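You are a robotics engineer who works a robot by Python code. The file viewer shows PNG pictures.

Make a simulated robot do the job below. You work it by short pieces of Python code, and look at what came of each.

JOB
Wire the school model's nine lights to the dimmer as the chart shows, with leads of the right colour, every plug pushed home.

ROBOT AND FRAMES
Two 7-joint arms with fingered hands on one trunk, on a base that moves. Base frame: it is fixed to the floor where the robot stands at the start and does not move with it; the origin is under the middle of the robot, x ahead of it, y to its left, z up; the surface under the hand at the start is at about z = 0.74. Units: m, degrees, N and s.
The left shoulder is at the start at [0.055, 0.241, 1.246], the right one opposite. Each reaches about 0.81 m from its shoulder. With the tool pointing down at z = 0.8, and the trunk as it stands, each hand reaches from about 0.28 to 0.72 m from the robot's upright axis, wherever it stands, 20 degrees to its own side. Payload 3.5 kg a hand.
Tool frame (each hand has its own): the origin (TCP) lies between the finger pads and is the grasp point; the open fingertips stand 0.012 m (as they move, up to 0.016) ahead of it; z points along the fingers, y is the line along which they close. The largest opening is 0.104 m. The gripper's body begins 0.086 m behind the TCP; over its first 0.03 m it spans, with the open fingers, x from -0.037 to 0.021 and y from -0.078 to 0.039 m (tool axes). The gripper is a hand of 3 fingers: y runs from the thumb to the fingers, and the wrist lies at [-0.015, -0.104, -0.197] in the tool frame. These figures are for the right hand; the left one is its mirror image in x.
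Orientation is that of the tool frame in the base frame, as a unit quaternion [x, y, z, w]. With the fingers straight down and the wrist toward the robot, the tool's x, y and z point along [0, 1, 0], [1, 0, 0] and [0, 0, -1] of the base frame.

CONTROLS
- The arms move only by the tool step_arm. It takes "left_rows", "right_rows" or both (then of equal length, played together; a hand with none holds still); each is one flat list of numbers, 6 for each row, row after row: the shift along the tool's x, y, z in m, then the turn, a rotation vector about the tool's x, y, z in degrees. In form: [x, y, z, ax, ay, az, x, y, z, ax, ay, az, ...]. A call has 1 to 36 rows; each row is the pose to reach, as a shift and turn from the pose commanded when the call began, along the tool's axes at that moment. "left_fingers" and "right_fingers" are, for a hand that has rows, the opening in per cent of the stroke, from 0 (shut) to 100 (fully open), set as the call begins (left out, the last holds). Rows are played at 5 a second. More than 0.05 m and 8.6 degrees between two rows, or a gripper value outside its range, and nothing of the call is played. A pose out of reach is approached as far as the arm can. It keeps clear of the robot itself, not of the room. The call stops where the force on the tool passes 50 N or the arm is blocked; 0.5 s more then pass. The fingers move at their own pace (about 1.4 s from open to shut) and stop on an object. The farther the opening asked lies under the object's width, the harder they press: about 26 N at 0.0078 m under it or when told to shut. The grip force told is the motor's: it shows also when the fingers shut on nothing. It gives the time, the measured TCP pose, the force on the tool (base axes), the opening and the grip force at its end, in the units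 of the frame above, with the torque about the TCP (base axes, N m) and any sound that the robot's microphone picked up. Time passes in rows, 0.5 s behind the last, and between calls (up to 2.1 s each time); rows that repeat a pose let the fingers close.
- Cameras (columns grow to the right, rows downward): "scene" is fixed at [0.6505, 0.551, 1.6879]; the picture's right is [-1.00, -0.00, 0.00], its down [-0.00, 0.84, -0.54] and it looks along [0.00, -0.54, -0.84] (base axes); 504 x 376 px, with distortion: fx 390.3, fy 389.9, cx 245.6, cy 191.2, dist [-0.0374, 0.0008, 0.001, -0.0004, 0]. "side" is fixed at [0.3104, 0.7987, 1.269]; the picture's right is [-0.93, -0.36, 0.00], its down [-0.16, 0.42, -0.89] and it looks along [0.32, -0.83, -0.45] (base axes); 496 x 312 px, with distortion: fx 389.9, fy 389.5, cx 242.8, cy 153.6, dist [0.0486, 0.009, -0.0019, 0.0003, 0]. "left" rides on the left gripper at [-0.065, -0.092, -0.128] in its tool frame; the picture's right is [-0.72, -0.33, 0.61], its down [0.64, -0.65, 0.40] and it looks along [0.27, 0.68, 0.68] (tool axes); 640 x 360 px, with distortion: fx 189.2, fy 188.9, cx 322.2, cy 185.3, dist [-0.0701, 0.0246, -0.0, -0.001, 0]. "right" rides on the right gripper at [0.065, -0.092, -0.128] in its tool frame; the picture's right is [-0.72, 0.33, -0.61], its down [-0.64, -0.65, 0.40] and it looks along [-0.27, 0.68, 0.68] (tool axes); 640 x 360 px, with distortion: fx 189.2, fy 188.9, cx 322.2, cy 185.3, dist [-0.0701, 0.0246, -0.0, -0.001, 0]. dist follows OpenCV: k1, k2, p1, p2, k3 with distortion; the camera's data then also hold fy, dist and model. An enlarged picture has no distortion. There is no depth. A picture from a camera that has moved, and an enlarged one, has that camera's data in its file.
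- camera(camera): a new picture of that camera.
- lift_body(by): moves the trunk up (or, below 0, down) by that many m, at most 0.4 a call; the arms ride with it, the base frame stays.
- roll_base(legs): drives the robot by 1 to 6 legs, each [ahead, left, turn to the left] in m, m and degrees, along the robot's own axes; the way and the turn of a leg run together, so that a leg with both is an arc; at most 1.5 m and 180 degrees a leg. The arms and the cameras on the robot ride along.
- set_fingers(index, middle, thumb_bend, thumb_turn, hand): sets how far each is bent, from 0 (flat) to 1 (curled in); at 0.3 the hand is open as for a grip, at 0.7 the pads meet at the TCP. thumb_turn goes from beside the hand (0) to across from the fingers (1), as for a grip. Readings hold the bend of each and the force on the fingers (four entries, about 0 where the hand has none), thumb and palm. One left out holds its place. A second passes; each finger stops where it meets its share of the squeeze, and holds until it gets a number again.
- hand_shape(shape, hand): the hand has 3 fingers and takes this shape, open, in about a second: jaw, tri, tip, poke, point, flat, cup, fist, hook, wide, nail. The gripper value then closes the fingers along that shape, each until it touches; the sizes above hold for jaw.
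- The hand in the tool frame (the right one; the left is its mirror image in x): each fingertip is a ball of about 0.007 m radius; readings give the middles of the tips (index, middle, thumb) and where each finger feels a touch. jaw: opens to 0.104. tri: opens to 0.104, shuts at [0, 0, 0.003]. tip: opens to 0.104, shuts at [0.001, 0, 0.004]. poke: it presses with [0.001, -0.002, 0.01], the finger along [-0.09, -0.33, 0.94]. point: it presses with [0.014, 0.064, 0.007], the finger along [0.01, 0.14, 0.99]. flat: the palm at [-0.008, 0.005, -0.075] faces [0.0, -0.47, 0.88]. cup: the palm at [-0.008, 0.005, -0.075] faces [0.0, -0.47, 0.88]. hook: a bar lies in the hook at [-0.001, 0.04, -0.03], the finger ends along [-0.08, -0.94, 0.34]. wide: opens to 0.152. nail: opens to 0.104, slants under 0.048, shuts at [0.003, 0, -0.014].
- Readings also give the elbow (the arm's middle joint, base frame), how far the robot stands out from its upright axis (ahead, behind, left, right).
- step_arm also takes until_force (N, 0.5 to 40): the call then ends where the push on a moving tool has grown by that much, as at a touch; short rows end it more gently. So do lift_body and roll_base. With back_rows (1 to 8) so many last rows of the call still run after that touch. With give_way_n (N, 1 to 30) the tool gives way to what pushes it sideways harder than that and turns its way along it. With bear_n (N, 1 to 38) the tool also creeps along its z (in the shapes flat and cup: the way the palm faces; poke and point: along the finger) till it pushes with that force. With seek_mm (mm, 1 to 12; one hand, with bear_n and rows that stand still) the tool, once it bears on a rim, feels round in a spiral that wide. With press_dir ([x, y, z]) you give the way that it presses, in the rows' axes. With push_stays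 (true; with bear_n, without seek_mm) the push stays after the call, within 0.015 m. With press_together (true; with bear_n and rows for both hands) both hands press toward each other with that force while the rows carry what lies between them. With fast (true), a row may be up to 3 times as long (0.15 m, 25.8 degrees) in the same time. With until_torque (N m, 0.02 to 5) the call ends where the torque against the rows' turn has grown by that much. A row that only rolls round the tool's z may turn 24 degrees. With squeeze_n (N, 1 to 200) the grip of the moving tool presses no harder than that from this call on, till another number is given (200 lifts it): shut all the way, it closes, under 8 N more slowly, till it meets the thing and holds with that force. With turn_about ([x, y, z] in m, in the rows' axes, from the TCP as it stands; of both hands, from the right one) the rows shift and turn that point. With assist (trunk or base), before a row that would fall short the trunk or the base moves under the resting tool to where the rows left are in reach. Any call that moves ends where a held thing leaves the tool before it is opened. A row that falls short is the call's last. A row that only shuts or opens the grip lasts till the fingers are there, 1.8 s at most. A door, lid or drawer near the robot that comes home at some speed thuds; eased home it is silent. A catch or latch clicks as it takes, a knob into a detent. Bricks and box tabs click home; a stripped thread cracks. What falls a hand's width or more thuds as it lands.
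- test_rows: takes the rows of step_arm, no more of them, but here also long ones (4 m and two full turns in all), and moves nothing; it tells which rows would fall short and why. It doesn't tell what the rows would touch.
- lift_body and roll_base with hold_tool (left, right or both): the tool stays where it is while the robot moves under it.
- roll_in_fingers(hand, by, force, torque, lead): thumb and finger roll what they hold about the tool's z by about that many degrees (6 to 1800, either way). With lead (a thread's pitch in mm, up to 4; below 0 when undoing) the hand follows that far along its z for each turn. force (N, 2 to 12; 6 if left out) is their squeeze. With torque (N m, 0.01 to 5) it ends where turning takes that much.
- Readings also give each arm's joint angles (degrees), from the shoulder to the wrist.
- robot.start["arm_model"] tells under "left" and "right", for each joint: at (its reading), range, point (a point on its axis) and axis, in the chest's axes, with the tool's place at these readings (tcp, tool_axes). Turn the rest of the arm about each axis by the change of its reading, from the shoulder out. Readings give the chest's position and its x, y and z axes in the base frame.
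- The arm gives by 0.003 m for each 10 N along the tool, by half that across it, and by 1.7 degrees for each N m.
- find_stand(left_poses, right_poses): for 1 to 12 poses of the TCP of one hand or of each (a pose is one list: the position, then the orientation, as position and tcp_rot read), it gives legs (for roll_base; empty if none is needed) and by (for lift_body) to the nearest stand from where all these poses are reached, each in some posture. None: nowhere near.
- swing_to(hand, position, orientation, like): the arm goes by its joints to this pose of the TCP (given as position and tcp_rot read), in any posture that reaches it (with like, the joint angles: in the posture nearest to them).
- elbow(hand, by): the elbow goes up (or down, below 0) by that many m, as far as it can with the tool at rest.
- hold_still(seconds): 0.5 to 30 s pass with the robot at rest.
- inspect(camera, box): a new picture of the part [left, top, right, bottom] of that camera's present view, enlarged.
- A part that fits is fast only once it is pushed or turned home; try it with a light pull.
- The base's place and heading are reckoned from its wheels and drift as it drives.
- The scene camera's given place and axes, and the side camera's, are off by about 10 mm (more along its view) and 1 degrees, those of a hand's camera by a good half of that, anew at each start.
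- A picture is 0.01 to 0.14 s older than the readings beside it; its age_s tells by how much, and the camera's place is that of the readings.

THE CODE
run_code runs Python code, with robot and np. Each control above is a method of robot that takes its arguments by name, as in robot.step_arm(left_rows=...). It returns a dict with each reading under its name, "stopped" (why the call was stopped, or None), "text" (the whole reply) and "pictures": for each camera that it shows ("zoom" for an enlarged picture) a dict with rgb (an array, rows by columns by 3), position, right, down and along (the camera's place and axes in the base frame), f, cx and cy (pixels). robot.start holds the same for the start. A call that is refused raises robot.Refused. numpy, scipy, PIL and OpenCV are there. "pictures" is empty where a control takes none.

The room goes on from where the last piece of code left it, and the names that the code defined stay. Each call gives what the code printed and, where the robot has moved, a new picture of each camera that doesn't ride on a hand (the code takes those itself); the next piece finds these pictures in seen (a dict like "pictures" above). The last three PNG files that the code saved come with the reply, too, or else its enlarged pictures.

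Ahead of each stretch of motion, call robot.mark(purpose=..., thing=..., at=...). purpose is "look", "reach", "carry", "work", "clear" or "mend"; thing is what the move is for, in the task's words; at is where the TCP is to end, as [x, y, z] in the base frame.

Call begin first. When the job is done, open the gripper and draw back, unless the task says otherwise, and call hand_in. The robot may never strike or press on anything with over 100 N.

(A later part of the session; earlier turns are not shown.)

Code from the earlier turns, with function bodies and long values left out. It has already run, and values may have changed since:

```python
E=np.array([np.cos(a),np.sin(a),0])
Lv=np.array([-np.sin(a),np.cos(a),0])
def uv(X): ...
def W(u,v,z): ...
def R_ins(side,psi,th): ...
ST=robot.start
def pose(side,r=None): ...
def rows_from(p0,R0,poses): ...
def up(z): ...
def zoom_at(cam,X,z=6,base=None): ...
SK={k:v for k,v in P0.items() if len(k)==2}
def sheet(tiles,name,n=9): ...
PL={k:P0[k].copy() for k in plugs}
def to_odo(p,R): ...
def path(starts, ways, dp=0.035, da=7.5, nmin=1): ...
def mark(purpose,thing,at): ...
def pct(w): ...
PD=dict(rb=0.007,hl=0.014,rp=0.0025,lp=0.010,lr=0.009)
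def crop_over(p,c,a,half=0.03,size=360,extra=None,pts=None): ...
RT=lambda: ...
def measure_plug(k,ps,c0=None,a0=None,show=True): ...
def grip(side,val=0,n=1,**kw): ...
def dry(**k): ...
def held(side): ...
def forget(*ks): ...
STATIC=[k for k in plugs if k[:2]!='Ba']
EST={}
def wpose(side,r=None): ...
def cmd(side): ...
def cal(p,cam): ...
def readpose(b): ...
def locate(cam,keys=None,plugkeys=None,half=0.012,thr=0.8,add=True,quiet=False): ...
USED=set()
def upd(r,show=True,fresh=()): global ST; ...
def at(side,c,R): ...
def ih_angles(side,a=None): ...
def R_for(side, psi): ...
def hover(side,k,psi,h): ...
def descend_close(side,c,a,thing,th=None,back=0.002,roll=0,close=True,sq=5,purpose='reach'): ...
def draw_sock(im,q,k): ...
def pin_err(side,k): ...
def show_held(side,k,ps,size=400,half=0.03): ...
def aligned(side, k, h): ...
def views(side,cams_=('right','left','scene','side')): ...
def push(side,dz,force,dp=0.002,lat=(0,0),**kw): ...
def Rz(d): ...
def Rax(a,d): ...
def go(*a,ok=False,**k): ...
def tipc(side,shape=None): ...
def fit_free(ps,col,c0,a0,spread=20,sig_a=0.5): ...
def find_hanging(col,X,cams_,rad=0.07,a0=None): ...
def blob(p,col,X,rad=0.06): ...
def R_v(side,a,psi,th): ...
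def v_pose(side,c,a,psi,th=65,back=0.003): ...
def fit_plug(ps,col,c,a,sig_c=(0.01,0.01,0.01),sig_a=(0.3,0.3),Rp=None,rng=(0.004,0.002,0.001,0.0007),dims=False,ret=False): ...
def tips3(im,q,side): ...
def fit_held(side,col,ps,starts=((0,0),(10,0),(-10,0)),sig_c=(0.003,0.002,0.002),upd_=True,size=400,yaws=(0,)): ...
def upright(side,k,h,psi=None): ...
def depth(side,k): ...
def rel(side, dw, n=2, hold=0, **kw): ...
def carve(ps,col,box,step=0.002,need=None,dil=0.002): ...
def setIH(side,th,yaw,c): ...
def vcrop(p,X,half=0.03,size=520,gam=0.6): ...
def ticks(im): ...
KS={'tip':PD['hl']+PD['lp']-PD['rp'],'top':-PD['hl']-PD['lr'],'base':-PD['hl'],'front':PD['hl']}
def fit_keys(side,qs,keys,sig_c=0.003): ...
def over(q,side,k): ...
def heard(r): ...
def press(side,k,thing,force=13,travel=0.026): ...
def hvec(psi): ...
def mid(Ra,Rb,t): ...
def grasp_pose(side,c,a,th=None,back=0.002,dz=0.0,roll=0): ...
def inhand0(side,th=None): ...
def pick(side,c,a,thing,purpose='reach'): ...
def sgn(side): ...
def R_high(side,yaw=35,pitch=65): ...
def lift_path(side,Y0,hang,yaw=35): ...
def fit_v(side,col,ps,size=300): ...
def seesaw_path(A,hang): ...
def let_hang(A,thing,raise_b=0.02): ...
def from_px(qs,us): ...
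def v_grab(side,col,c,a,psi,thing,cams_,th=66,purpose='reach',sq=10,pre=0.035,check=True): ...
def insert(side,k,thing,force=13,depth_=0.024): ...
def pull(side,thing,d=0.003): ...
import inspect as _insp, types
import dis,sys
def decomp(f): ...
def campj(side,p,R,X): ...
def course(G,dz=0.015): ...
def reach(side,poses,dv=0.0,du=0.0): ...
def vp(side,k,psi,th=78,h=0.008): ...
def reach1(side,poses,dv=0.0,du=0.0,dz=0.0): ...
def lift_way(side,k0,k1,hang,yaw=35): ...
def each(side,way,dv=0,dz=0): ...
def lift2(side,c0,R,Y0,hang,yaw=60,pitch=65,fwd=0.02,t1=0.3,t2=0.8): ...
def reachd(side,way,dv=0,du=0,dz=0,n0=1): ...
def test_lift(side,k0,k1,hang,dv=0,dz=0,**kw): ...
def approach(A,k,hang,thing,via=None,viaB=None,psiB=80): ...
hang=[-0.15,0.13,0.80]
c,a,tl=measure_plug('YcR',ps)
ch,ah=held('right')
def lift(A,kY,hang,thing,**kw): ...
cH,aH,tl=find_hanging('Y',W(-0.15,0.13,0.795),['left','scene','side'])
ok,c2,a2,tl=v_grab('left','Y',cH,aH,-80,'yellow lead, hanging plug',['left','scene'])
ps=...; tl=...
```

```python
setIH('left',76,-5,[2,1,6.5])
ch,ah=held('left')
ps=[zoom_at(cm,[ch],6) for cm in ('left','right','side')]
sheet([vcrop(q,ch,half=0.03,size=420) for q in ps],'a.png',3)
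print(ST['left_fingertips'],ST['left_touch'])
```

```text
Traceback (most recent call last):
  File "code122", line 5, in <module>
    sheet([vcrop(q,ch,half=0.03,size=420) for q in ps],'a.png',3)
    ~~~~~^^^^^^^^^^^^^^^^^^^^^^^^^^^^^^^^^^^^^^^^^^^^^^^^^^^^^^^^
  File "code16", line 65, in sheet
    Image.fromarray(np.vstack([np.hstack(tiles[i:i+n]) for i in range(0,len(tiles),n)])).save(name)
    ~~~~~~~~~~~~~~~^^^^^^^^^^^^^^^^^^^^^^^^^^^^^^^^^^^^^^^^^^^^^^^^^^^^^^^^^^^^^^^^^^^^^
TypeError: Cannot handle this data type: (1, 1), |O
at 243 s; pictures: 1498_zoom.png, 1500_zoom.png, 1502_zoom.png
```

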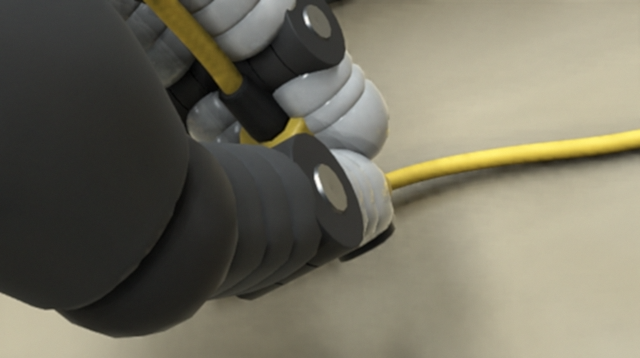

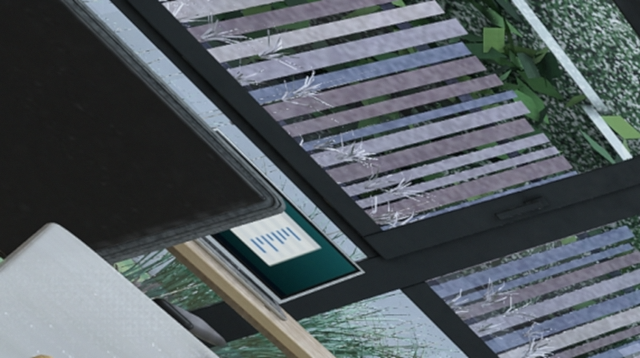

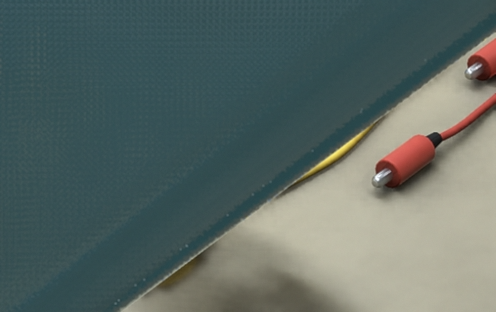

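```python
hang2=[-0.105,0.05,0.80]
w=seesaw_path('right',hang2)
print(dry(dp=0.022,da=6,**w))
for s in w: print(s,[np.round(uv(p),3).tolist() for p,R in w[s]])
```

```text
d 0.240  d 0.216  d 0.210  d 0.254
17 rows: every row is in reach
right [[-0.088, 0.03, 1.021], [-0.094, -0.01, 0.937], [-0.098, 0.003, 0.867], [-0.103, 0.04, 0.811]]
left [[-0.107, 0.197, 0.862], [-0.087, 0.202, 0.942], [-0.07, 0.16, 1.009], [-0.057, 0.1, 1.062]]
at 243 s; pictures: scene, side
```

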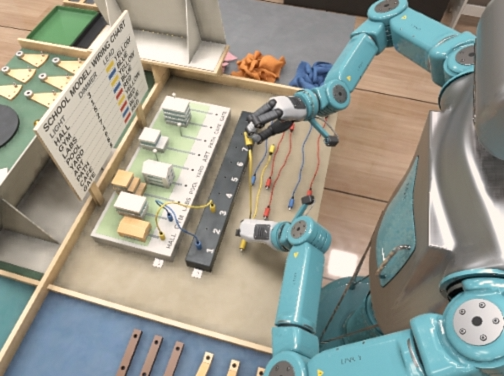

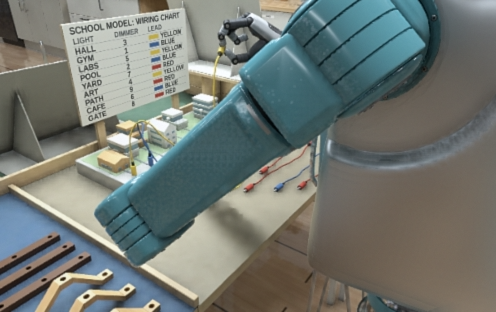

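```python
mark('carry','yellow lead for LABS',w['right'][-1][0])
r=go(dp=0.022,da=6,**w)
cr=held('right')[0]; cl=held('left')[0]
ps=[zoom_at('right',[cr],4),zoom_at('scene',[cr],6),zoom_at('left',[cl],5),zoom_at('side',[cl],6)]
sheet([crop_over(q,X,None,half=0.05,size=320) for q,X in zip(ps,(cr,cr,cl,cl))],'a.png',4)
```

```text
t=247.0
 left pinch uvz=[-0.0537  0.0986  1.0604] F=[-0.7 -0.4 -0.3] w=0.0031 g=10.0
 right pinch uvz=[-0.1068  0.0351  0.8248] F=[-0.6 -0.5 -0.3] w=0.0060 g=12.7
  >> left_touch: [[-0.0059, 0.0026, 0.0033], [0.0065, 0.0073, 0.005], [-0.0003, -0.0029, 0.0033]]
  >> right_touch: [[0.0006, 0.0052, -0.0083], -, [0.0004, -0.0077, -0.007]]
at 247 s; pictures: scene, side, a.png
```

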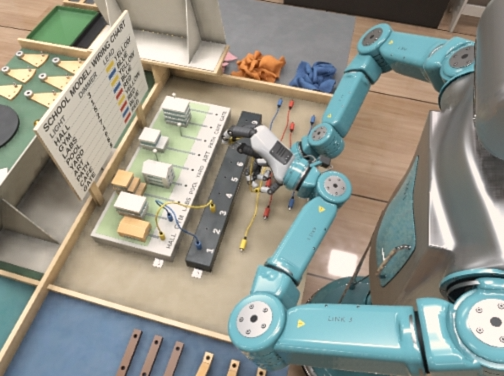

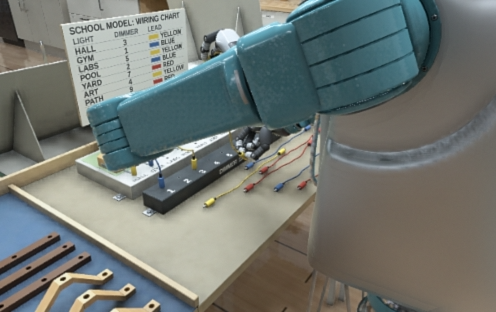

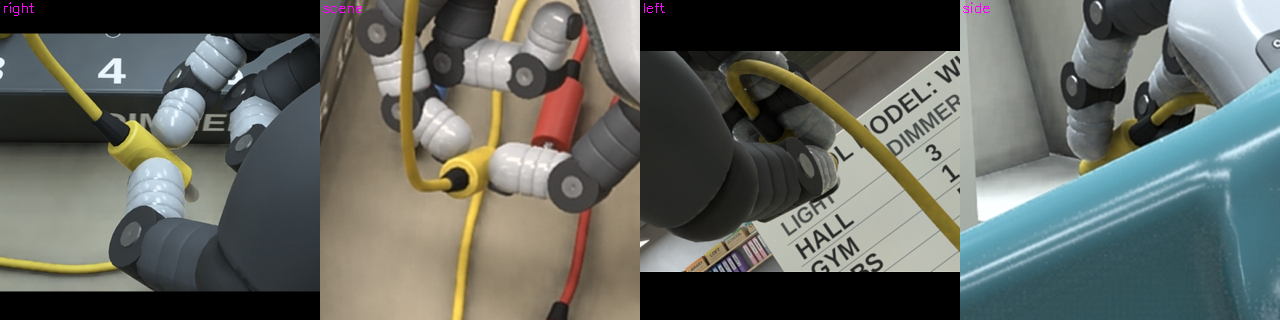

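```python
r=let_hang('right','yellow lead, second plug')
locate('right')
cH,aH,tl=find_hanging('Y',W(-0.11,0.07,0.817),['right','scene','side'])
print(uv(cH),aH@RT())
sheet(tl,'a.png',3)
```

```text
t=249.7
 left pinch uvz=[-0.0537  0.0985  1.0803] F=[ 0.1 -0.7 -0.2] w=0.0031 g=9.5
 right pinch uvz=[-0.1202 -0.0051  0.8079] F=[0.3 0.6 0. ] w=0.0955 g=0.1
  >> left_touch: [[-0.0062, 0.0025, 0.0032], [0.0056, 0.0065, 0.0054], [0.0002, -0.0029, 0.0027]]
right located by D4 D5 M4 M5 M3 M6 M7 | res 0.15 tcp shift [1.6 0.2 0.6] turn [-0.01 -0.02 -0.02]
plug at [-0.0973  0.0773  0.8259] axis [ 0.09 -0.01 -1.  ] [77, 75, 93] 0.73 [0.07 0.06 0.14 0.46 0.5 ]
[-0.0973  0.0773  0.8259] [ 0.0874 -0.0057 -0.9962]
at 261 s; pictures: scene, side, a.png
```

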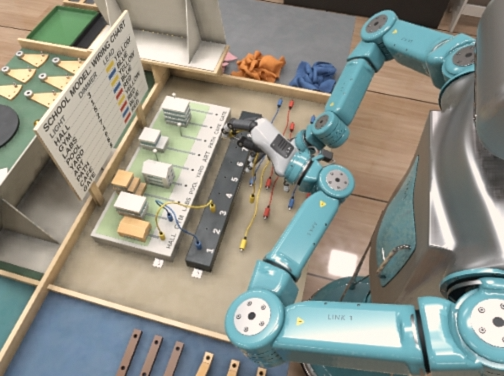

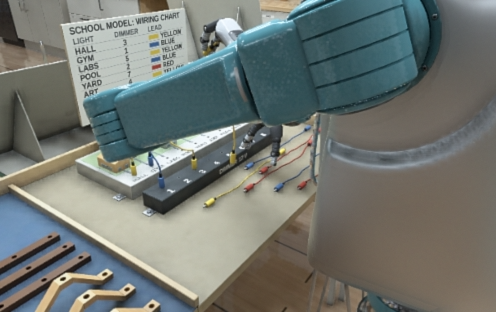

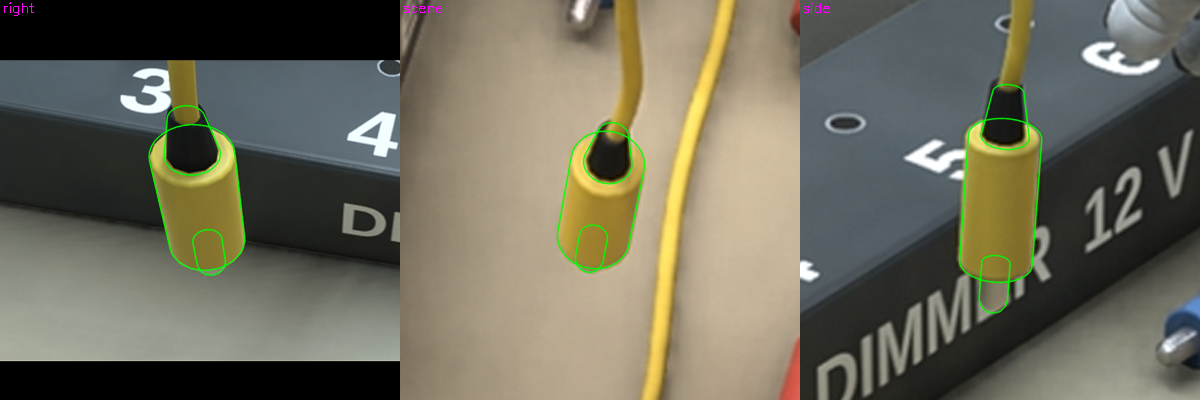

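```python
ok,c2,a2,tl=v_grab('right','Y',cH,aH,78,'yellow lead, second plug',['right','scene','side'])
print(ok)
if ok:
    ps=[zoom_at(cm,[held('right')[0]],6) for cm in ('right','scene','side')]
    tl+=fit_v('right','Y',ps)
sheet(tl,'a.png',3)
```

```text
in tool [-2.2  1.2  6.3] [65.8 -0. ] [68, 75, 92] 0.78 w 0.0315
t=266.4
 left pinch uvz=[-0.0537  0.0985  1.0803] F=[ 0.1  0.2 -0.2] w=0.0031 g=10.3
 right pinch uvz=[-0.0986  0.0784  0.8293] F=[ 0.  -0.1 -0. ] w=0.0024 g=9.7
  >> left_touch: [[-0.0062, 0.0031, 0.0027], [0.0063, 0.0074, 0.0049], [-0.0005, -0.0024, 0.003]]
  >> right_touch: [[0.0044, 0.0053, 0.0027], [-0.0049, 0.0061, 0.005], [0.0005, -0.0057, 0.0026]]
[[0.0086, 0.007, 0.0037], [-0.0093, 0.0083, 0.0042], [0.0011, -0.0113, 0.0027]] [3.2, 5.8, 0.0, 0.0, 8.1, 0.0]
True
right in hand [-0.7 -0.1  6.7] [69.8 -4.5] [5, 37, 49] 0.79 [0.3  0.18 0.17 0.94 1.11]
at 267 s; pictures: scene, side, a.png
```

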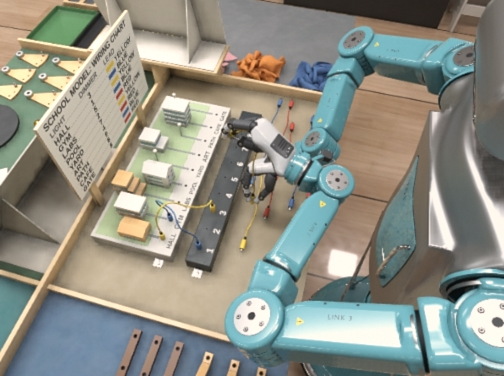

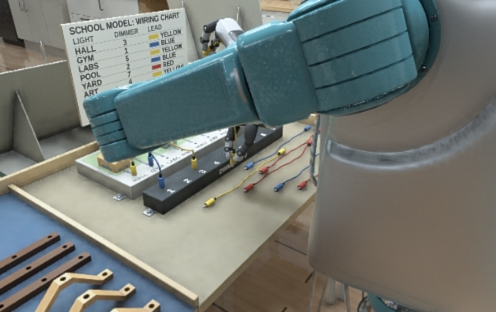

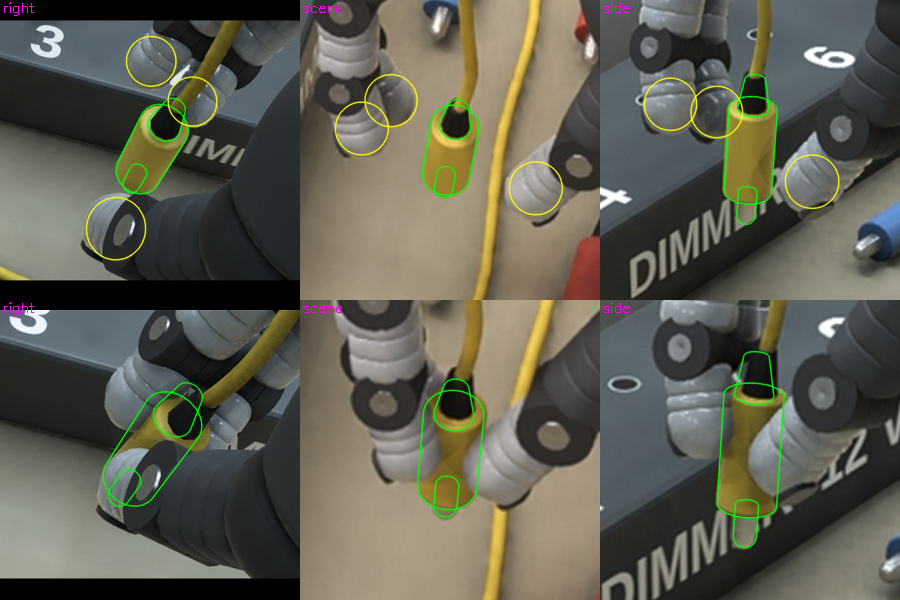

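```python
pl,Rl=wpose('left'); pr,Rr=wpose('right')
hl=hover('left','M3',-78,0.008)
RW=R_ins('right',80,70)
wl=[at('left',W(0.025,0.10,1.02),mid(Rl,hl[1],0.4)),at('left',W(0.085,0.10,0.92),mid(Rl,hl[1],0.9)),(hl[0]+up(0.04)-0.004*Lv,hl[1]),hl]
wr=[at('right',W(-0.09,0.015,0.85),mid(Rr,RW,0.4)),at('right',W(-0.05,-0.055,0.86),RW),at('right',W(-0.03,-0.07,0.86),RW),at('right',W(-0.02,-0.075,0.86),RW)]
t=dry(left=wl,right=wr,dp=0.022,da=6); print(t)
if 'every row' in t:
    mark('carry','yellow lead to LABS socket',hl[0])
    go(left=wl,right=wr,dp=0.022,da=6)
    locate('left'); locate('right')
    P=views('left')
    tl=fit_held('left','Y',[P['left'],P['right'],P['scene']],starts=((0,0),(5,0),(-5,0)),yaws=(0,-5),sig_c=(0.002,0.001,0.001))
    pin_err('left','M3')
    sheet(show_held('left','M3',[P['left'],P['right'],P['scene']]),'a.png',3)
```

```text
15 rows: every row is in reach
t=270.1
 left pinch uvz=[0.0957 0.1101 0.8133] F=[-0.5 -0.9 -0.2] w=0.0031 g=10.1
 right pinch uvz=[-0.0202 -0.0756  0.8629] F=[-0.6  0.5  0.2] w=0.0030 g=10.0
  >> left_touch: [[-0.0065, 0.0047, 0.0035], [0.0061, 0.0067, 0.0048], [0.0, -0.0024, 0.0025]]
  >> right_touch: [[0.0035, 0.0033, 0.0032], [-0.0056, 0.0048, 0.0047], [-0.0014, -0.0062, 0.003]]
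left located by D4 D5 M4 M5 M6 M7 | res 0.34 tcp shift [-0.7 -1.2  0.5] turn [-0.1   0.02 -0.1 ]
right located by D5 D4 M6 M5 D9 M4 D2 | res 0.30 tcp shift [ 1.2  0.  -0. ] turn [ 0.12 -0.12  0.06]
left in hand c [1.6 1.3 5.9] theta,yaw [86.7  5.8] pinch from front 15.5 [4, 24, 25] 0.59 [0.29 0.54 0.32 2.96 2.29] | tilt u,v [12.6 -8.2]
left M3 pin tip - socket (u,v,z) mm [ 4.3 -5.   9.6] tilt [12.6 -8.2]
at 270 s; pictures: scene, side, a.png
```

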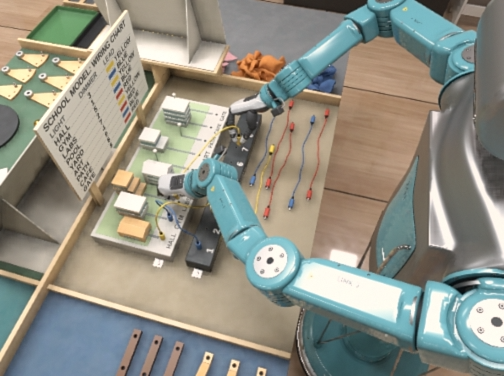

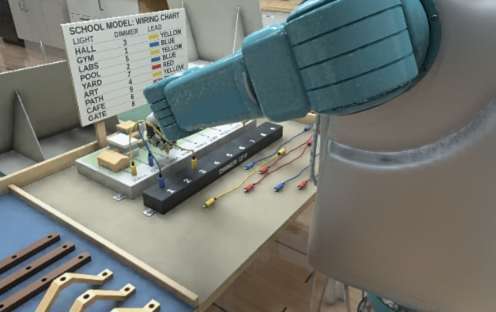

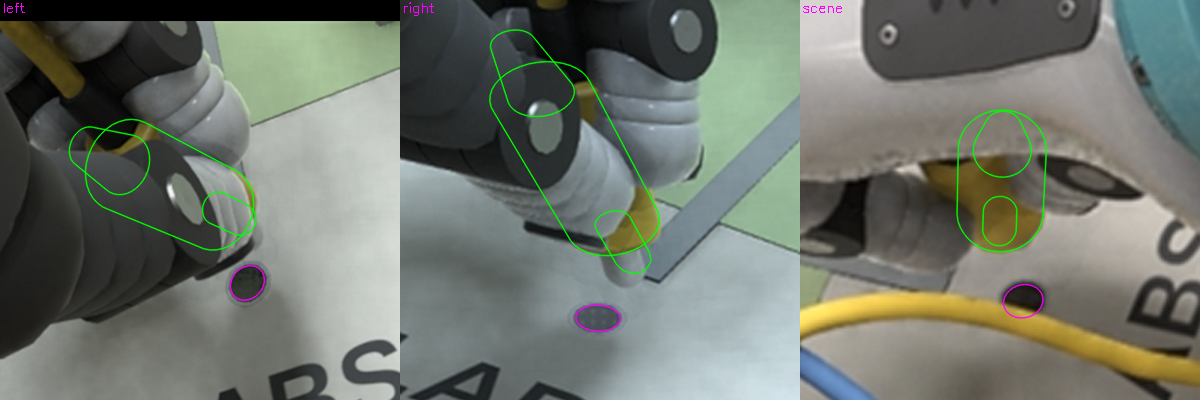

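```python
decomp(fit_keys); decomp(over); decomp(ticks); print(PD)
X=SK['M3']+up(0.028)
qs=[vcrop(P[c],X,half=0.032,size=420) for c in ('left','right','scene')]
print(qs[0].keys())
sheet([ticks(q['rgb'].copy()) for q in qs],'a.png',3)
```

```text
## fit_keys (side, qs, keys, sig_c=0.003)
wpose side call1 unpack_sequence =>('p', 'R') held side call1 unpack_sequence =>c0 =>a0 basis a0 call1 unpack_sequence =>b1 =>b2
a0 b1 b2 c0 tuple4 <code> make_function set_function_attribute =>un
keys qs sig_c un tuple4 <code> make_function set_function_attribute =>F
least_squares F np .zeros 5 call1 0.001 list1 3 * 0.05 list1 2 * + ('x_scale',) call3 =>s un s .x call1 unpack_sequence =>('c', 'a') R .T ('c', 'p') - @ R .T a @ tuple2 IH side store_subscr
np .sqrt np .diag np .linalg .inv s .jac .T s .jac @ call1 call1 call1 =>sd
print side 'in hand' np .round IH side [] 0 [] 1000.0 * 1 call2 np .round ih_angles side call1 1 call2 'res' np .round s .fun None -5 binary_slice 0.3 * 1 call2 'sd' np .round sd None 3 binary_slice 1000.0 * 1 call2 np .round np .degrees sd 3 None binary_slice call1 1 call2 call9 return_const
## over (q, side, k)
q 'rgb' [] .copy call0 =>im held side call1 unpack_sequence =>('c', 'a')
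KS .items call0 get_iter for_iter unpack_sequence =>('kk', 's')
pj ('q', 'c') ('a', 's') * + call2 0 [] =>u cv2 .drawMarker im int round u 0 [] call1 call1 int round u 1 [] call1 call1 tuple2 (0, 255, 0) cv2 .MARKER_CROSS 9 1 call6 jump_backward
end_for
draw_ball ('im', 'q') ('c', 'a') KS 'tip' [] * + PD 'rp' [] call4 draw_sock ('im', 'q') k call3 ticks im call1 return_value
## ticks (im)
im .copy call0 =>im
range 0 im .shape 1 [] 50 call3 get_iter for_iter =>x
range 0 im .shape 0 [] 50 call3 get_iter for_iter =>y cv2 .circle ('im', 'x') y tuple2 1 x 100 % to_bool pop_jump_if_true y 100 % to_bool pop_jump_if_false (255, 255, 0) jump_forward (255, 0, 0) -1 call5 jump_backward end_for jump_backward
end_for
im return_value
{'rb': 0.0064, 'hl': 0.0129, 'rp': 0.0025, 'lp': 0.01, 'lr': 0.009}
dict_keys(['position', 'right', 'down', 'along', 'f', 'cx', 'cy', 'age_s', 'rgb', 'cam', 'stand', 'rpos', 'rR', 'npos', 'nR'])
at 270 s; pictures: a.png
```

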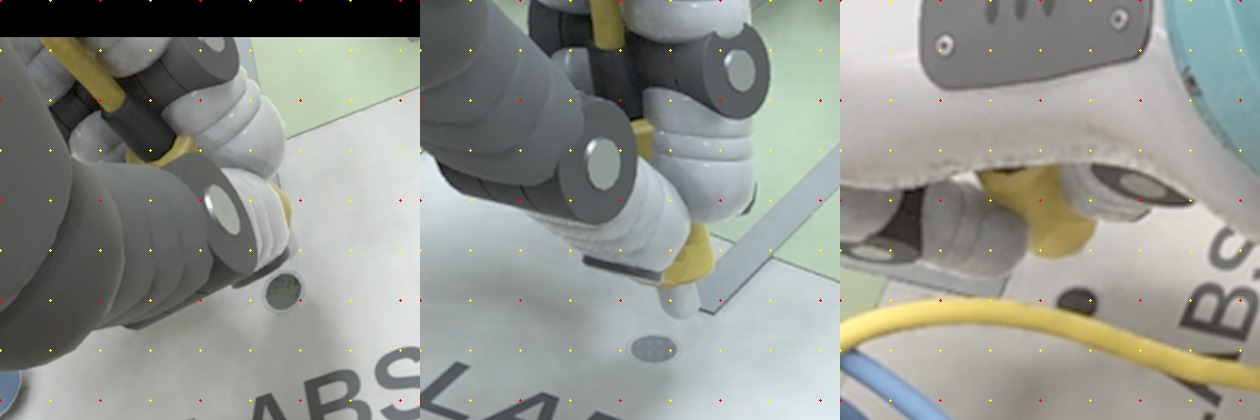

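```python
print(KS)
for c_ in fit_keys.__code__.co_consts:
    if isinstance(c_,types.CodeType) and c_.co_name=='F':
        print(' '.join((str(i.argval) if i.opname.startswith(('LOAD','STORE')) else i.opname.lower()) for i in dis.get_instructions(c_) if i.opname not in('RESUME','CACHE','PUSH_NULL'))[:1500])
```

```text
{'tip': 0.0204, 'top': -0.0219, 'base': -0.0129, 'front': 0.0129}
copy_free_vars un x call unpack_sequence ('c', 'a') build_list r zip qs keys call get_iter for_iter unpack_sequence ('q', 'ks') ('c', 'q') position binary_subscr binary_op q along binary_subscr binary_op q f binary_subscr binary_op mm ks items call get_iter for_iter unpack_sequence ('k', 'u') r list pj ('q', 'c') a KS k binary_subscr binary_op binary_op call 0 binary_subscr u binary_op mm binary_op 0.0003 binary_op call binary_op r jump_backward end_for pop_top jump_backward end_for pop_top np r_ ('r', 'x') None 3 binary_slice sig_c binary_op x 3 None binary_slice 0.4 binary_op build_tuple binary_subscr return_value
at 270 s; pictures: none, as the robot has not moved
```

```python
setIH('left',76,-5,[2,1,6.5])
fit_keys('left',qs,[{'top':(114,106),'base':(161,153)},{'top':(189,48),'tip':(261,301)},{'front':(217,221)}])
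pin_err('left','M3')
sheet(show_held('left','M3',[P['left'],P['right'],P['scene']]),'a.png',3)
```

```text
left in hand [1.3 4.  6.6] [84.5 -9.5] res [ 0.6  0.6 -0.7 -1.7 -0.6  0.5 -0.2  0.2  0.2 -0. ] sd [0.3 0.1 0.3] [0.6 0.7]
left M3 pin tip - socket (u,v,z) mm [ 1.  -5.3  8.8] tilt [-2.8 -9.2]
at 270 s; pictures: a.png
```

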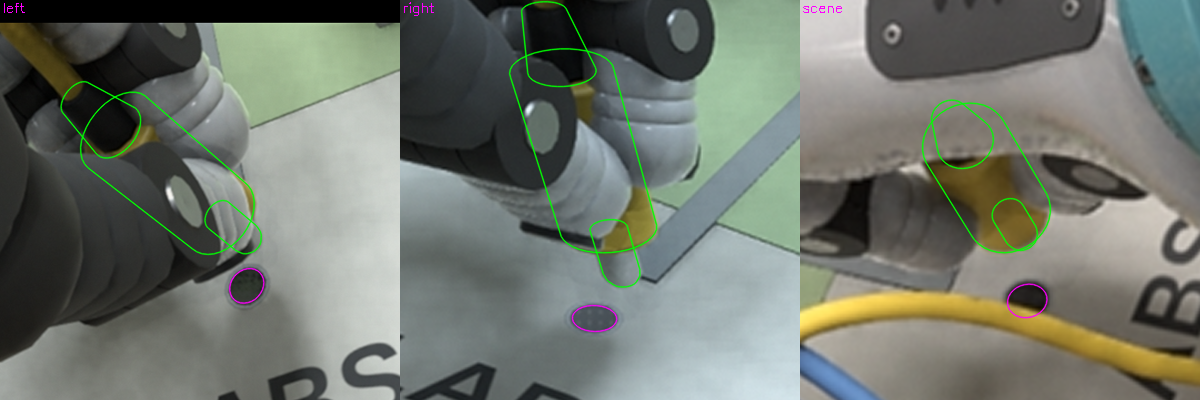

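```python
ok,r=insert('left','M3','yellow lead into LABS socket')
print(ok)
if ok: pull('left','yellow lead in LABS socket')
P=views('left',('right','left','scene'))
sheet(show_held('left','M3',[P['left'],P['right'],P['scene']]),'a.png',3)
```

```text
M3 depth by reading 6.7 mm F [-1.9 -0.1  2.3] [4.8, 10.7, 0.1, 0.1, 9.7, 0.2] [] stopped in row 11 (left hand): the force on the tool changed
False
at 273 s; pictures: scene, side, a.png
```

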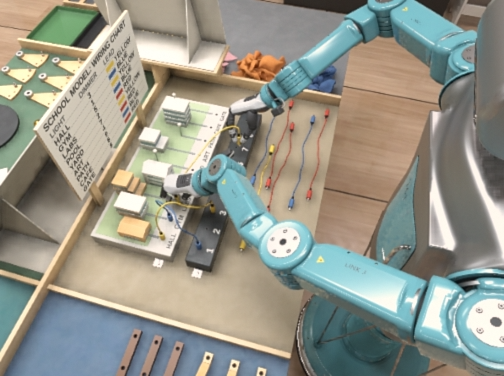

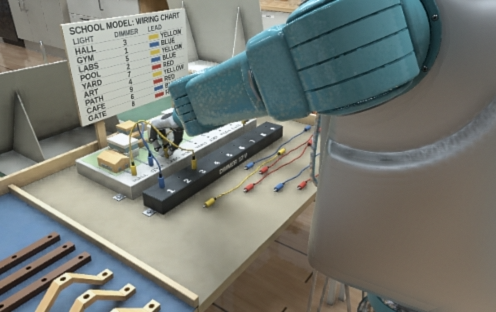

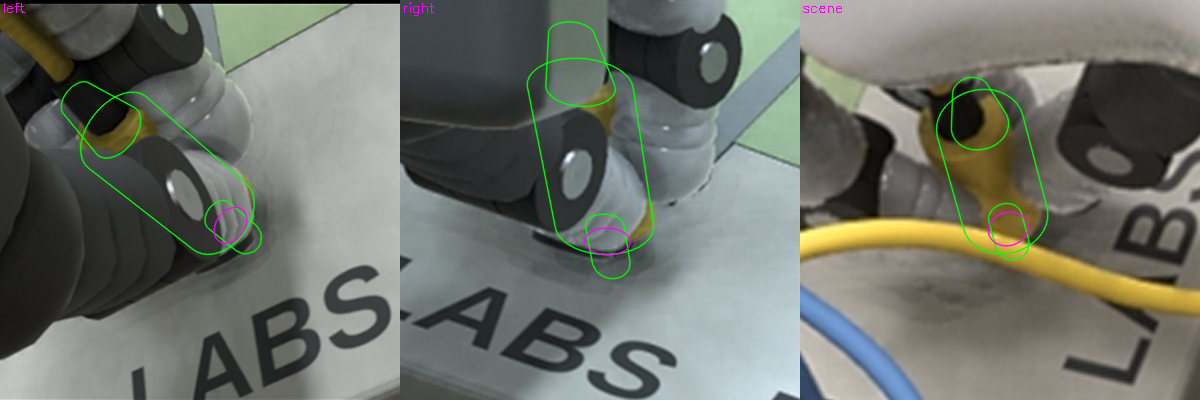

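```python
locate('left')
P=views('left')
X=SK['M3']+up(0.018)
qs=[vcrop(P[c],X,half=0.032,size=400) for c in ('left','right','scene','side')]
sheet([over(q,'left','M3') for q in qs],'a.png',2)
print(ST['left_fingertips'],ST['left_touch'],ST['left_finger forces'],np.array(ST['left_ft_force'])@RT())
```

```text
left located by D5 M4 M5 M6 | res 0.35 tcp shift [ 0.7  0.9 -0.9] turn [ 0.09 -0.06 -0.14]
[[-0.009, 0.0035, 0.0032], [0.01, 0.0088, 0.0037], [-0.0016, -0.0071, 0.0017]] [[-0.0059, 0.0045, 0.0059], [0.0065, 0.0076, 0.0049], [-0.0034, -0.0025, 0.0028]] [4.8, 10.7, 0.1, 0.1, 9.7, 0.2] [-1.9397 -0.0879  2.3   ]
at 273 s; pictures: a.png
```

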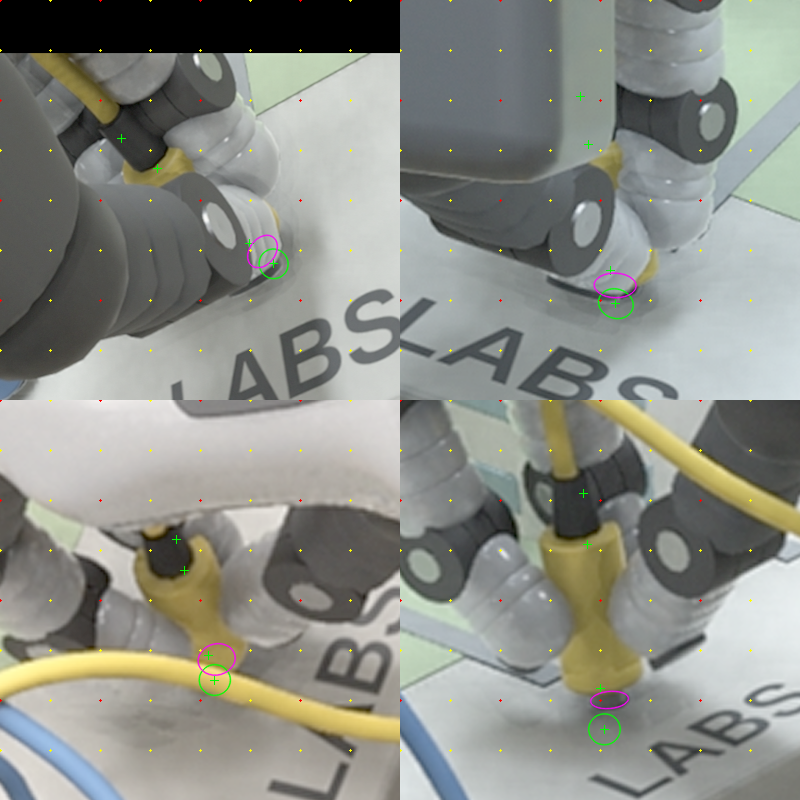

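```python
tl=fit_held('left','Y',[P['left'],P['scene'],P['side']],starts=((0,-0.002),(0,0)),yaws=(0,-5),sig_c=(0.002,0.002,0.002))
pin_err('left','M3')
sheet(show_held('left','M3',[P['left'],P['scene'],P['side']]),'a.png',3)
```

```text
left in hand c [0.3 5.1 5.2] theta,yaw [ 84.5 -14.9] pinch from front 13.2 [5, 35, 62] 0.80 [0.21 0.14 0.21 0.84 1.14] | tilt u,v [-5.2 -0.9]
left M3 pin tip - socket (u,v,z) mm [-0.3 -0.1 -6. ] tilt [-5.2 -0.9]
at 273 s; pictures: a.png
```

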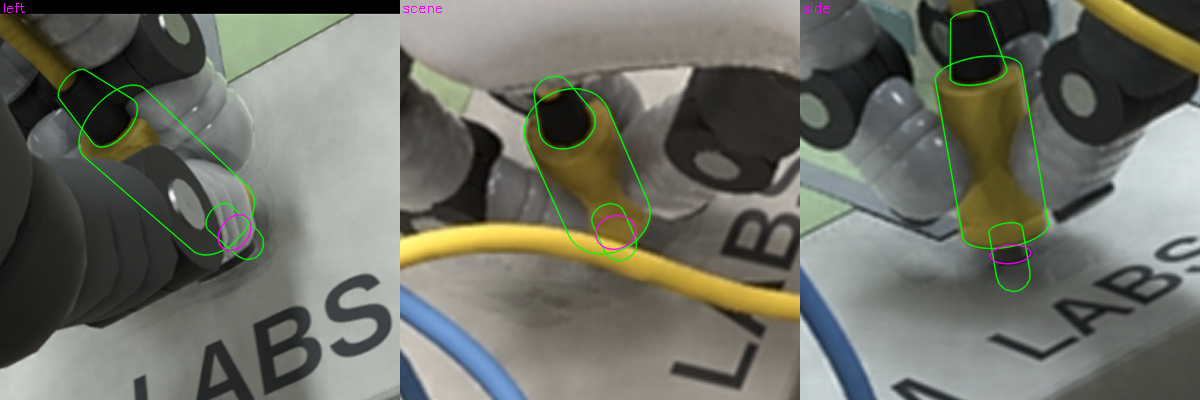

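```python
def reinsert(side,k,thing,force=15,extra=0.012,turn=1.0):
    d=pin_err(side,k); h=d[2]*1e-3
    p,R=wpose(side); g=aligned(side,k,h)
    mark('work',thing,g[0]-up(0.010+h))
    p0,R0=cmd(side)
    first=path({side:(p0,R0)},{side:[to_odo(*g)]},dp=0.002,da=2.5)[side]
    n=int(round((0.010+h+extra)/0.003))
    rest=[to_odo(g[0]-up((0.010+h+extra)*(i+1)/n),g[1]) for i in range(n)]
    r=robot.step_arm(**{side+'_rows':rows_from(p0,R0,first+rest)},until_force=force)
    go_=to_odo(*g); dz=pose(side,r)[0][2]-go_[0][2]; EST[side]=[go_[0]+up(dz),go_[1],1.0]; upd(r,False)
    print(k,'depth by reading %.1f'%(-1e3*(dz+h)),'F',np.round(np.array(r[side+'_ft_force'])@RT(),1),r[side+'_finger forces'],heard(r),(r['stopped'] or 'not stopped')[:60])
    return any('snap' in x for x in heard(r)),r
ok,r=reinsert('left','M3','yellow lead into LABS socket')
if ok: pull('left','yellow lead in LABS socket')
P=views('left')
sheet(show_held('left','M3',[P['left'],P['scene'],P['side']]),'a.png',3)
```

```text
left M3 pin tip - socket (u,v,z) mm [-0.3 -0.1 -6. ] tilt [-5.2 -0.9]
M3 depth by reading 12.7 F [-1.2  2.   3.5] [5.1, 11.6, 0.1, 0.0, 9.4, 0.1] ['heard: snap'] stopped in row 8 (left hand): the force on the tool changed 
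pull [-0.9  0.1 -3.2] []
at 276 s; pictures: scene, side, a.png
```

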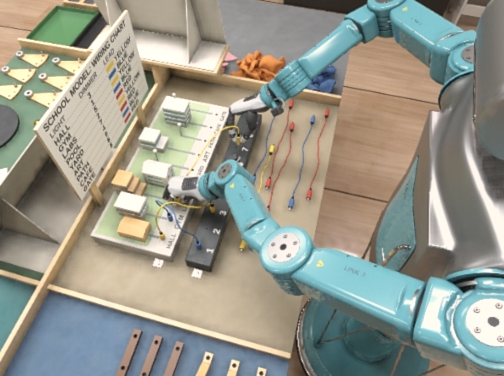

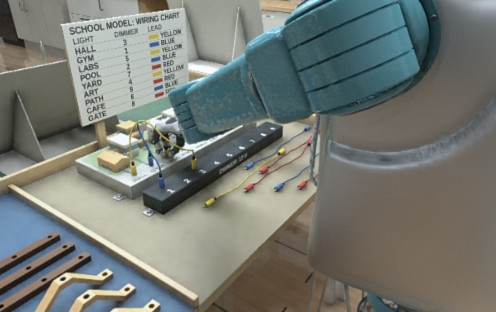

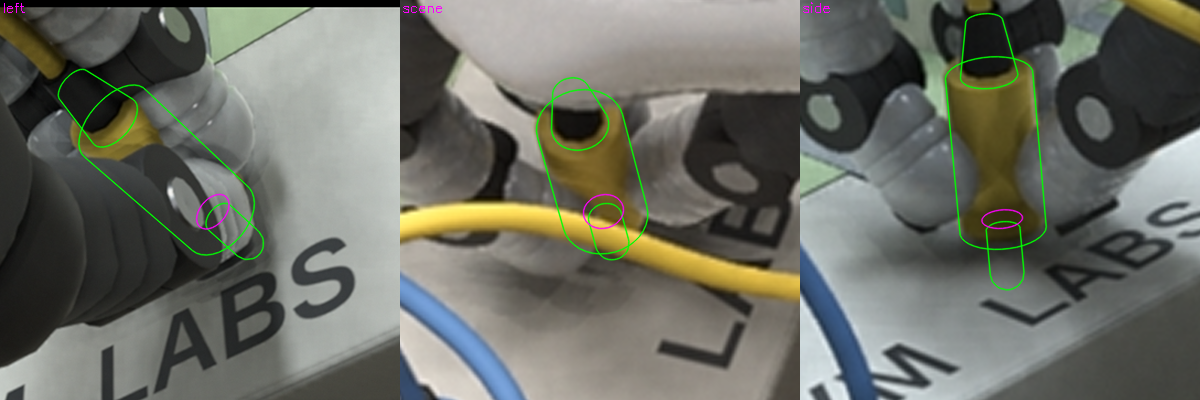

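```python
USED.add('M3')
X=W(0.05,0.06,0.87)
ps=[zoom_at('right',[X],2),zoom_at('scene',[X],4),zoom_at('left',[X],1.5)]
sheet([crop_over(q,X,None,half=0.13,size=420) for q in ps],'a.png',3)
pl,Rl=wpose('left'); print(uv(pl),np.round(Rl.T@RT(),2))
```

```text
[0.0907 0.111  0.7943] [[-0.16  0.98 -0.09]
 [ 0.95  0.18  0.26]
 [ 0.27 -0.05 -0.96]]
at 276 s; pictures: a.png
```

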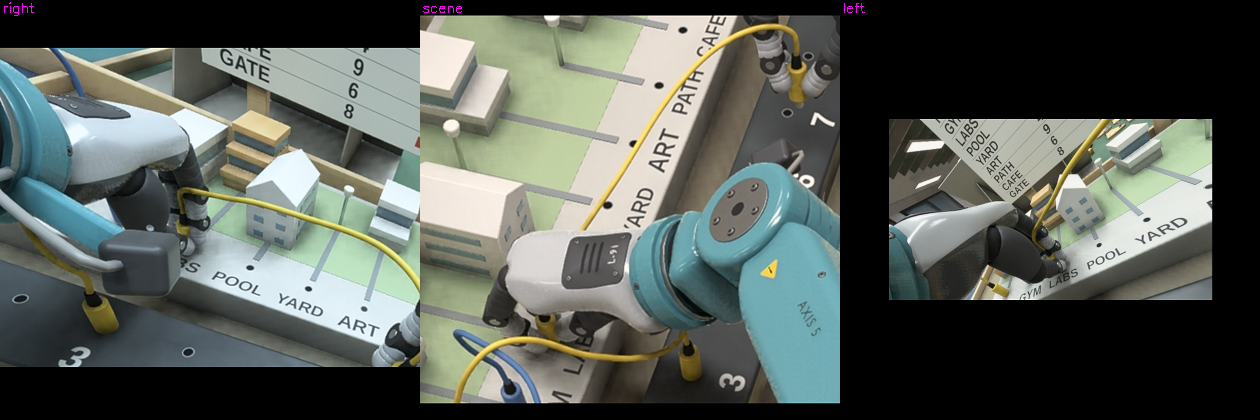

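```python
pl,Rl=wpose('left'); pr,Rr=wpose('right')
RB=R_ins('left',-80,66); waitL=(W(-0.165,0.11,0.83),RB)
wl=[(pl+up(0.05)-0.004*E,mid(Rl,RB,0.1)),(W(0.07,0.105,0.915),mid(Rl,RB,0.4)),(W(-0.06,0.11,0.91),mid(Rl,RB,0.8)),(W(-0.14,0.11,0.855),RB),waitL]
hr=hover('right','D5',78,0.008)
wr=[(pr,Rr),(pr,Rr),(pr*0.85+0.15*hr[0],Rr),(hr[0]+up(0.03)-0.02*Lv,hr[1]),hr]
t=dry(left=wl,right=wr,dp=0.028,da=6); print(t)
if 'every row' in t:
    mark('clear','yellow lead in LABS socket',wl[1][0])
    grip('left',pct(0.028),n=2)
    mark('carry','yellow lead to dimmer socket 5',hr[0])
    go(left=wl,right=wr,dp=0.028,da=6)
    locate('left'); locate('right')
    P=views('right')
    tl=fit_held('right','Y',[P['left'],P['right'],P['scene'],P['side']],starts=((0,0),(5,0),(10,0)),yaws=(0,-5),sig_c=(0.002,0.001,0.001))
    pin_err('right','D5')
    sheet(show_held('right','D5',[P['left'],P['right'],P['scene'],P['side']],size=320),'a.png',4)
```

```text
14 rows: every row is in reach
t=277.7
 left pinch uvz=[0.0916 0.1108 0.7909] F=[0.6 0.2 0.5] w=0.0287 g=0.1
 right pinch uvz=[-0.019  -0.0756  0.8629] F=[-0.2 -0.  -0.4] w=0.0043 g=8.6
  >> left_touch: [-, -, [-0.0029, -0.0242, 0.0123]]
  >> right_touch: [[0.0039, 0.0035, 0.0028], [-0.0052, 0.0052, 0.0052], [-0.0007, -0.0065, 0.003]]
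t=281.0
 left pinch uvz=[-0.1649  0.1084  0.8277] F=[ 1.1 -0.2 -0.1] w=0.0269 g=0.0
 right pinch uvz=[-0.0009 -0.0012  0.8132] F=[-1.5  0.4 -0.4] w=0.0036 g=10.0
  >> right_touch: [[0.0041, 0.0041, 0.0028], [-0.0056, 0.0062, 0.0054], [-0.0011, -0.0059, 0.0028]]
left located by D4 D5 D7 M4 D8 M5 D9 M7 M8 M9 | res 0.23 tcp shift [ 0.5 -0.   0.7] turn [-0.04  0.09  0.12]
right located by D4 D2 D7 M4 M5 D8 | res 0.41 tcp shift [0.  0.4 0.4] turn [ 0.18 -0.07 -0.01]
right in hand c [-2.3  0.5  7. ] theta,yaw [78.5 -4.7] pinch from front 16.7 [22, 30, 46, 0] 0.68 [0.28 0.2  0.12 0.89 0.7 ] | tilt u,v [1.6 8.7]
right D5 pin tip - socket (u,v,z) mm [0.4 1.7 7.6] tilt [1.6 8.7]
at 284 s; pictures: scene, side, a.png
```

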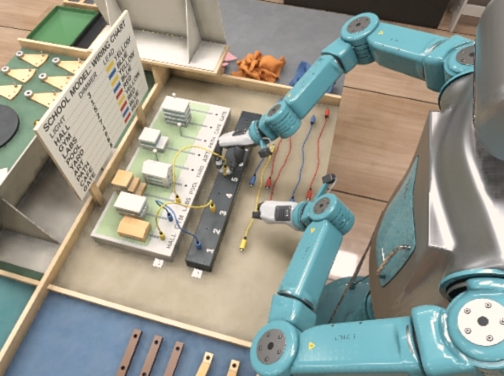

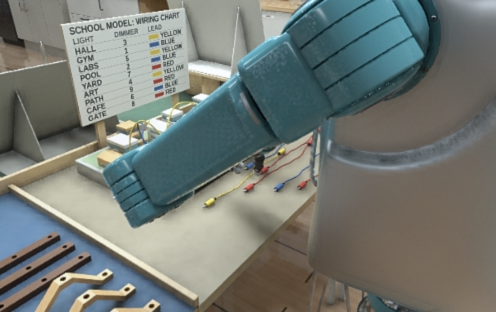

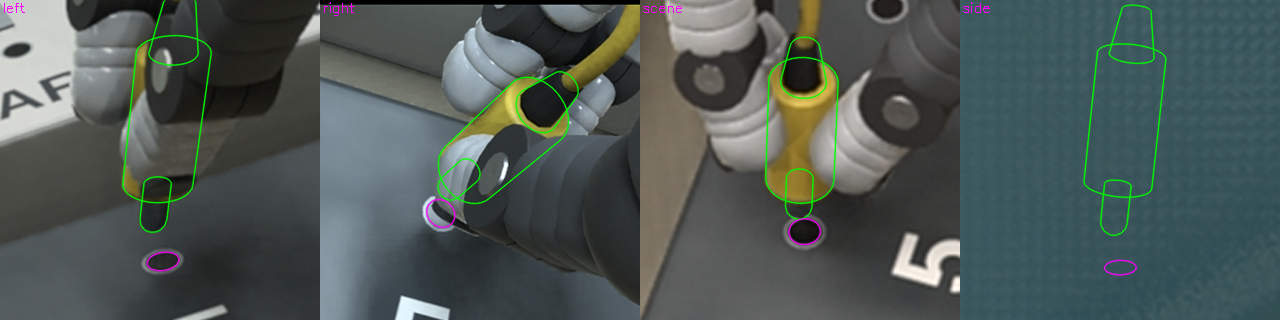

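```python
ok,r=insert('right','D5','yellow lead into dimmer socket 5',force=14)
if ok: pull('right','yellow lead in dimmer socket 5')
P=views('right',('right','left','scene'))
sheet(show_held('right','D5',[P['left'],P['right'],P['scene']],size=320),'a.png',3)
```

```text
D5 depth by reading 13.5 mm F [-1.5 -0.7 -0.9] [5.1, 8.9, 0.0, 0.0, 10.0, 0.0] ['heard: snap'] stopped in row 13 (right hand): the force on the tool change
pull [-0.1 -0.2 -3.6] []
at 288 s; pictures: scene, side, a.png
```

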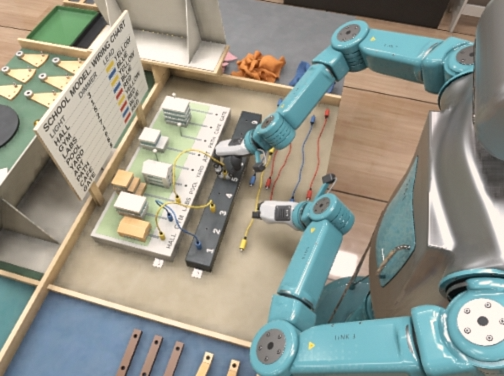

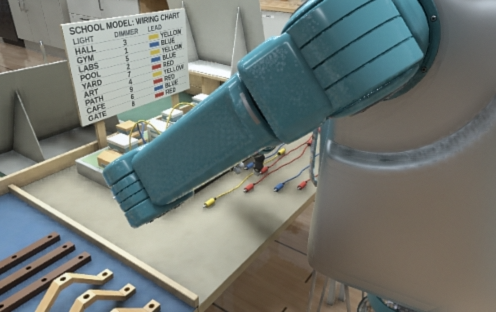

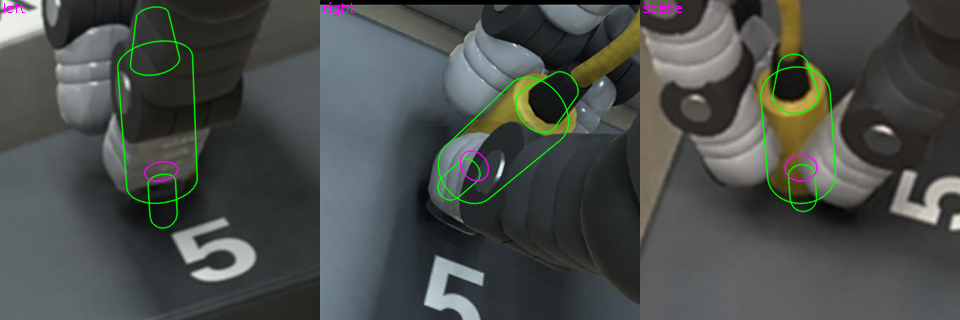

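```python
USED.add('D5')
def leave_to_pick(A,k,thing0,thing,psi,via=[],width=0.03):
    p,R=wpose(A); g=grasp_pose(A,PL[k],sgn(A)*Lv); top=(g[0]+up(0.085),g[1])
    w=[(p-hvec(psi)*0.03+up(0.018),mid(R,top[1],0.05))]+[(x,mid(R,top[1],t)) for x,t in via]+[top]
    t=dry(**{A:w},dp=0.032); print(t); assert 'every row' in t
    mark('clear',thing0,w[0][0]); grip(A,pct(width),n=2)
    mark('reach',thing,g[0]); go(**{A:w},dp=0.032)
leave_to_pick('right','BcR','yellow lead in dimmer socket 5','blue lead for POOL',78,via=[(W(-0.04,-0.10,0.85),0.25)])
hang=[-0.18,0.0,0.80]
ps=approach('right','BcR',hang,'blue lead for POOL')
c,a,tl=measure_plug('BcR',[ps[0],ps[2]])
X=W(0.05,0.09,0.87)
ps2=[zoom_at('left',[X],1.5),zoom_at('scene',[X],3.5)]
sheet(tl+[crop_over(q,X,None,half=0.15,size=360) for q in ps2],'a.png',4)
```

```text
13 rows: every row is in reach
t=289.1
 left pinch uvz=[-0.1645  0.1083  0.8283] F=[-0.   0.1  0. ] w=0.0269 g=0.0
 right pinch uvz=[-0.0005  0.0016  0.7937] F=[-0.5 -0.4 -1.6] w=0.0297 g=0.1
t=292.2
 left pinch uvz=[-0.1645  0.1083  0.8283] F=[ 0.3 -1.1 -0.4] w=0.0269 g=0.1
 right pinch uvz=[-0.1984 -0.3234  0.8166] F=[-0.1  0.2  1.1] w=0.0297 g=0.1
t=295.6
 left pinch uvz=[-0.1848  0.0836  0.8267] F=[ 0.2 -0.6  0. ] w=0.0282 g=0.1
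 right pinch uvz=[-0.1988 -0.3137  0.7756] F=[ 0.7 -0.3  0. ] w=0.0256 g=2.8
right located by D9 D8 M9 M8 | res 0.36 tcp shift [0.7 2.  0.6] turn [-0.01  0.05 -0.06]
left located by D4 D6 D7 D8 M4 M5 M6 D9 M7 M8 M9 | res 0.15 tcp shift [ 0.   0.4 -0.1] turn [0.02 0.   0.  ]
BcR uvz [-0.1985 -0.3148  0.7457] d [ 0.5572  0.9871 -0.9107] yaw -0.5 [89, 87] 0.67 [0.1  0.23 0.15 0.54 0.5 ]
at 296 s; pictures: scene, side, a.png
```

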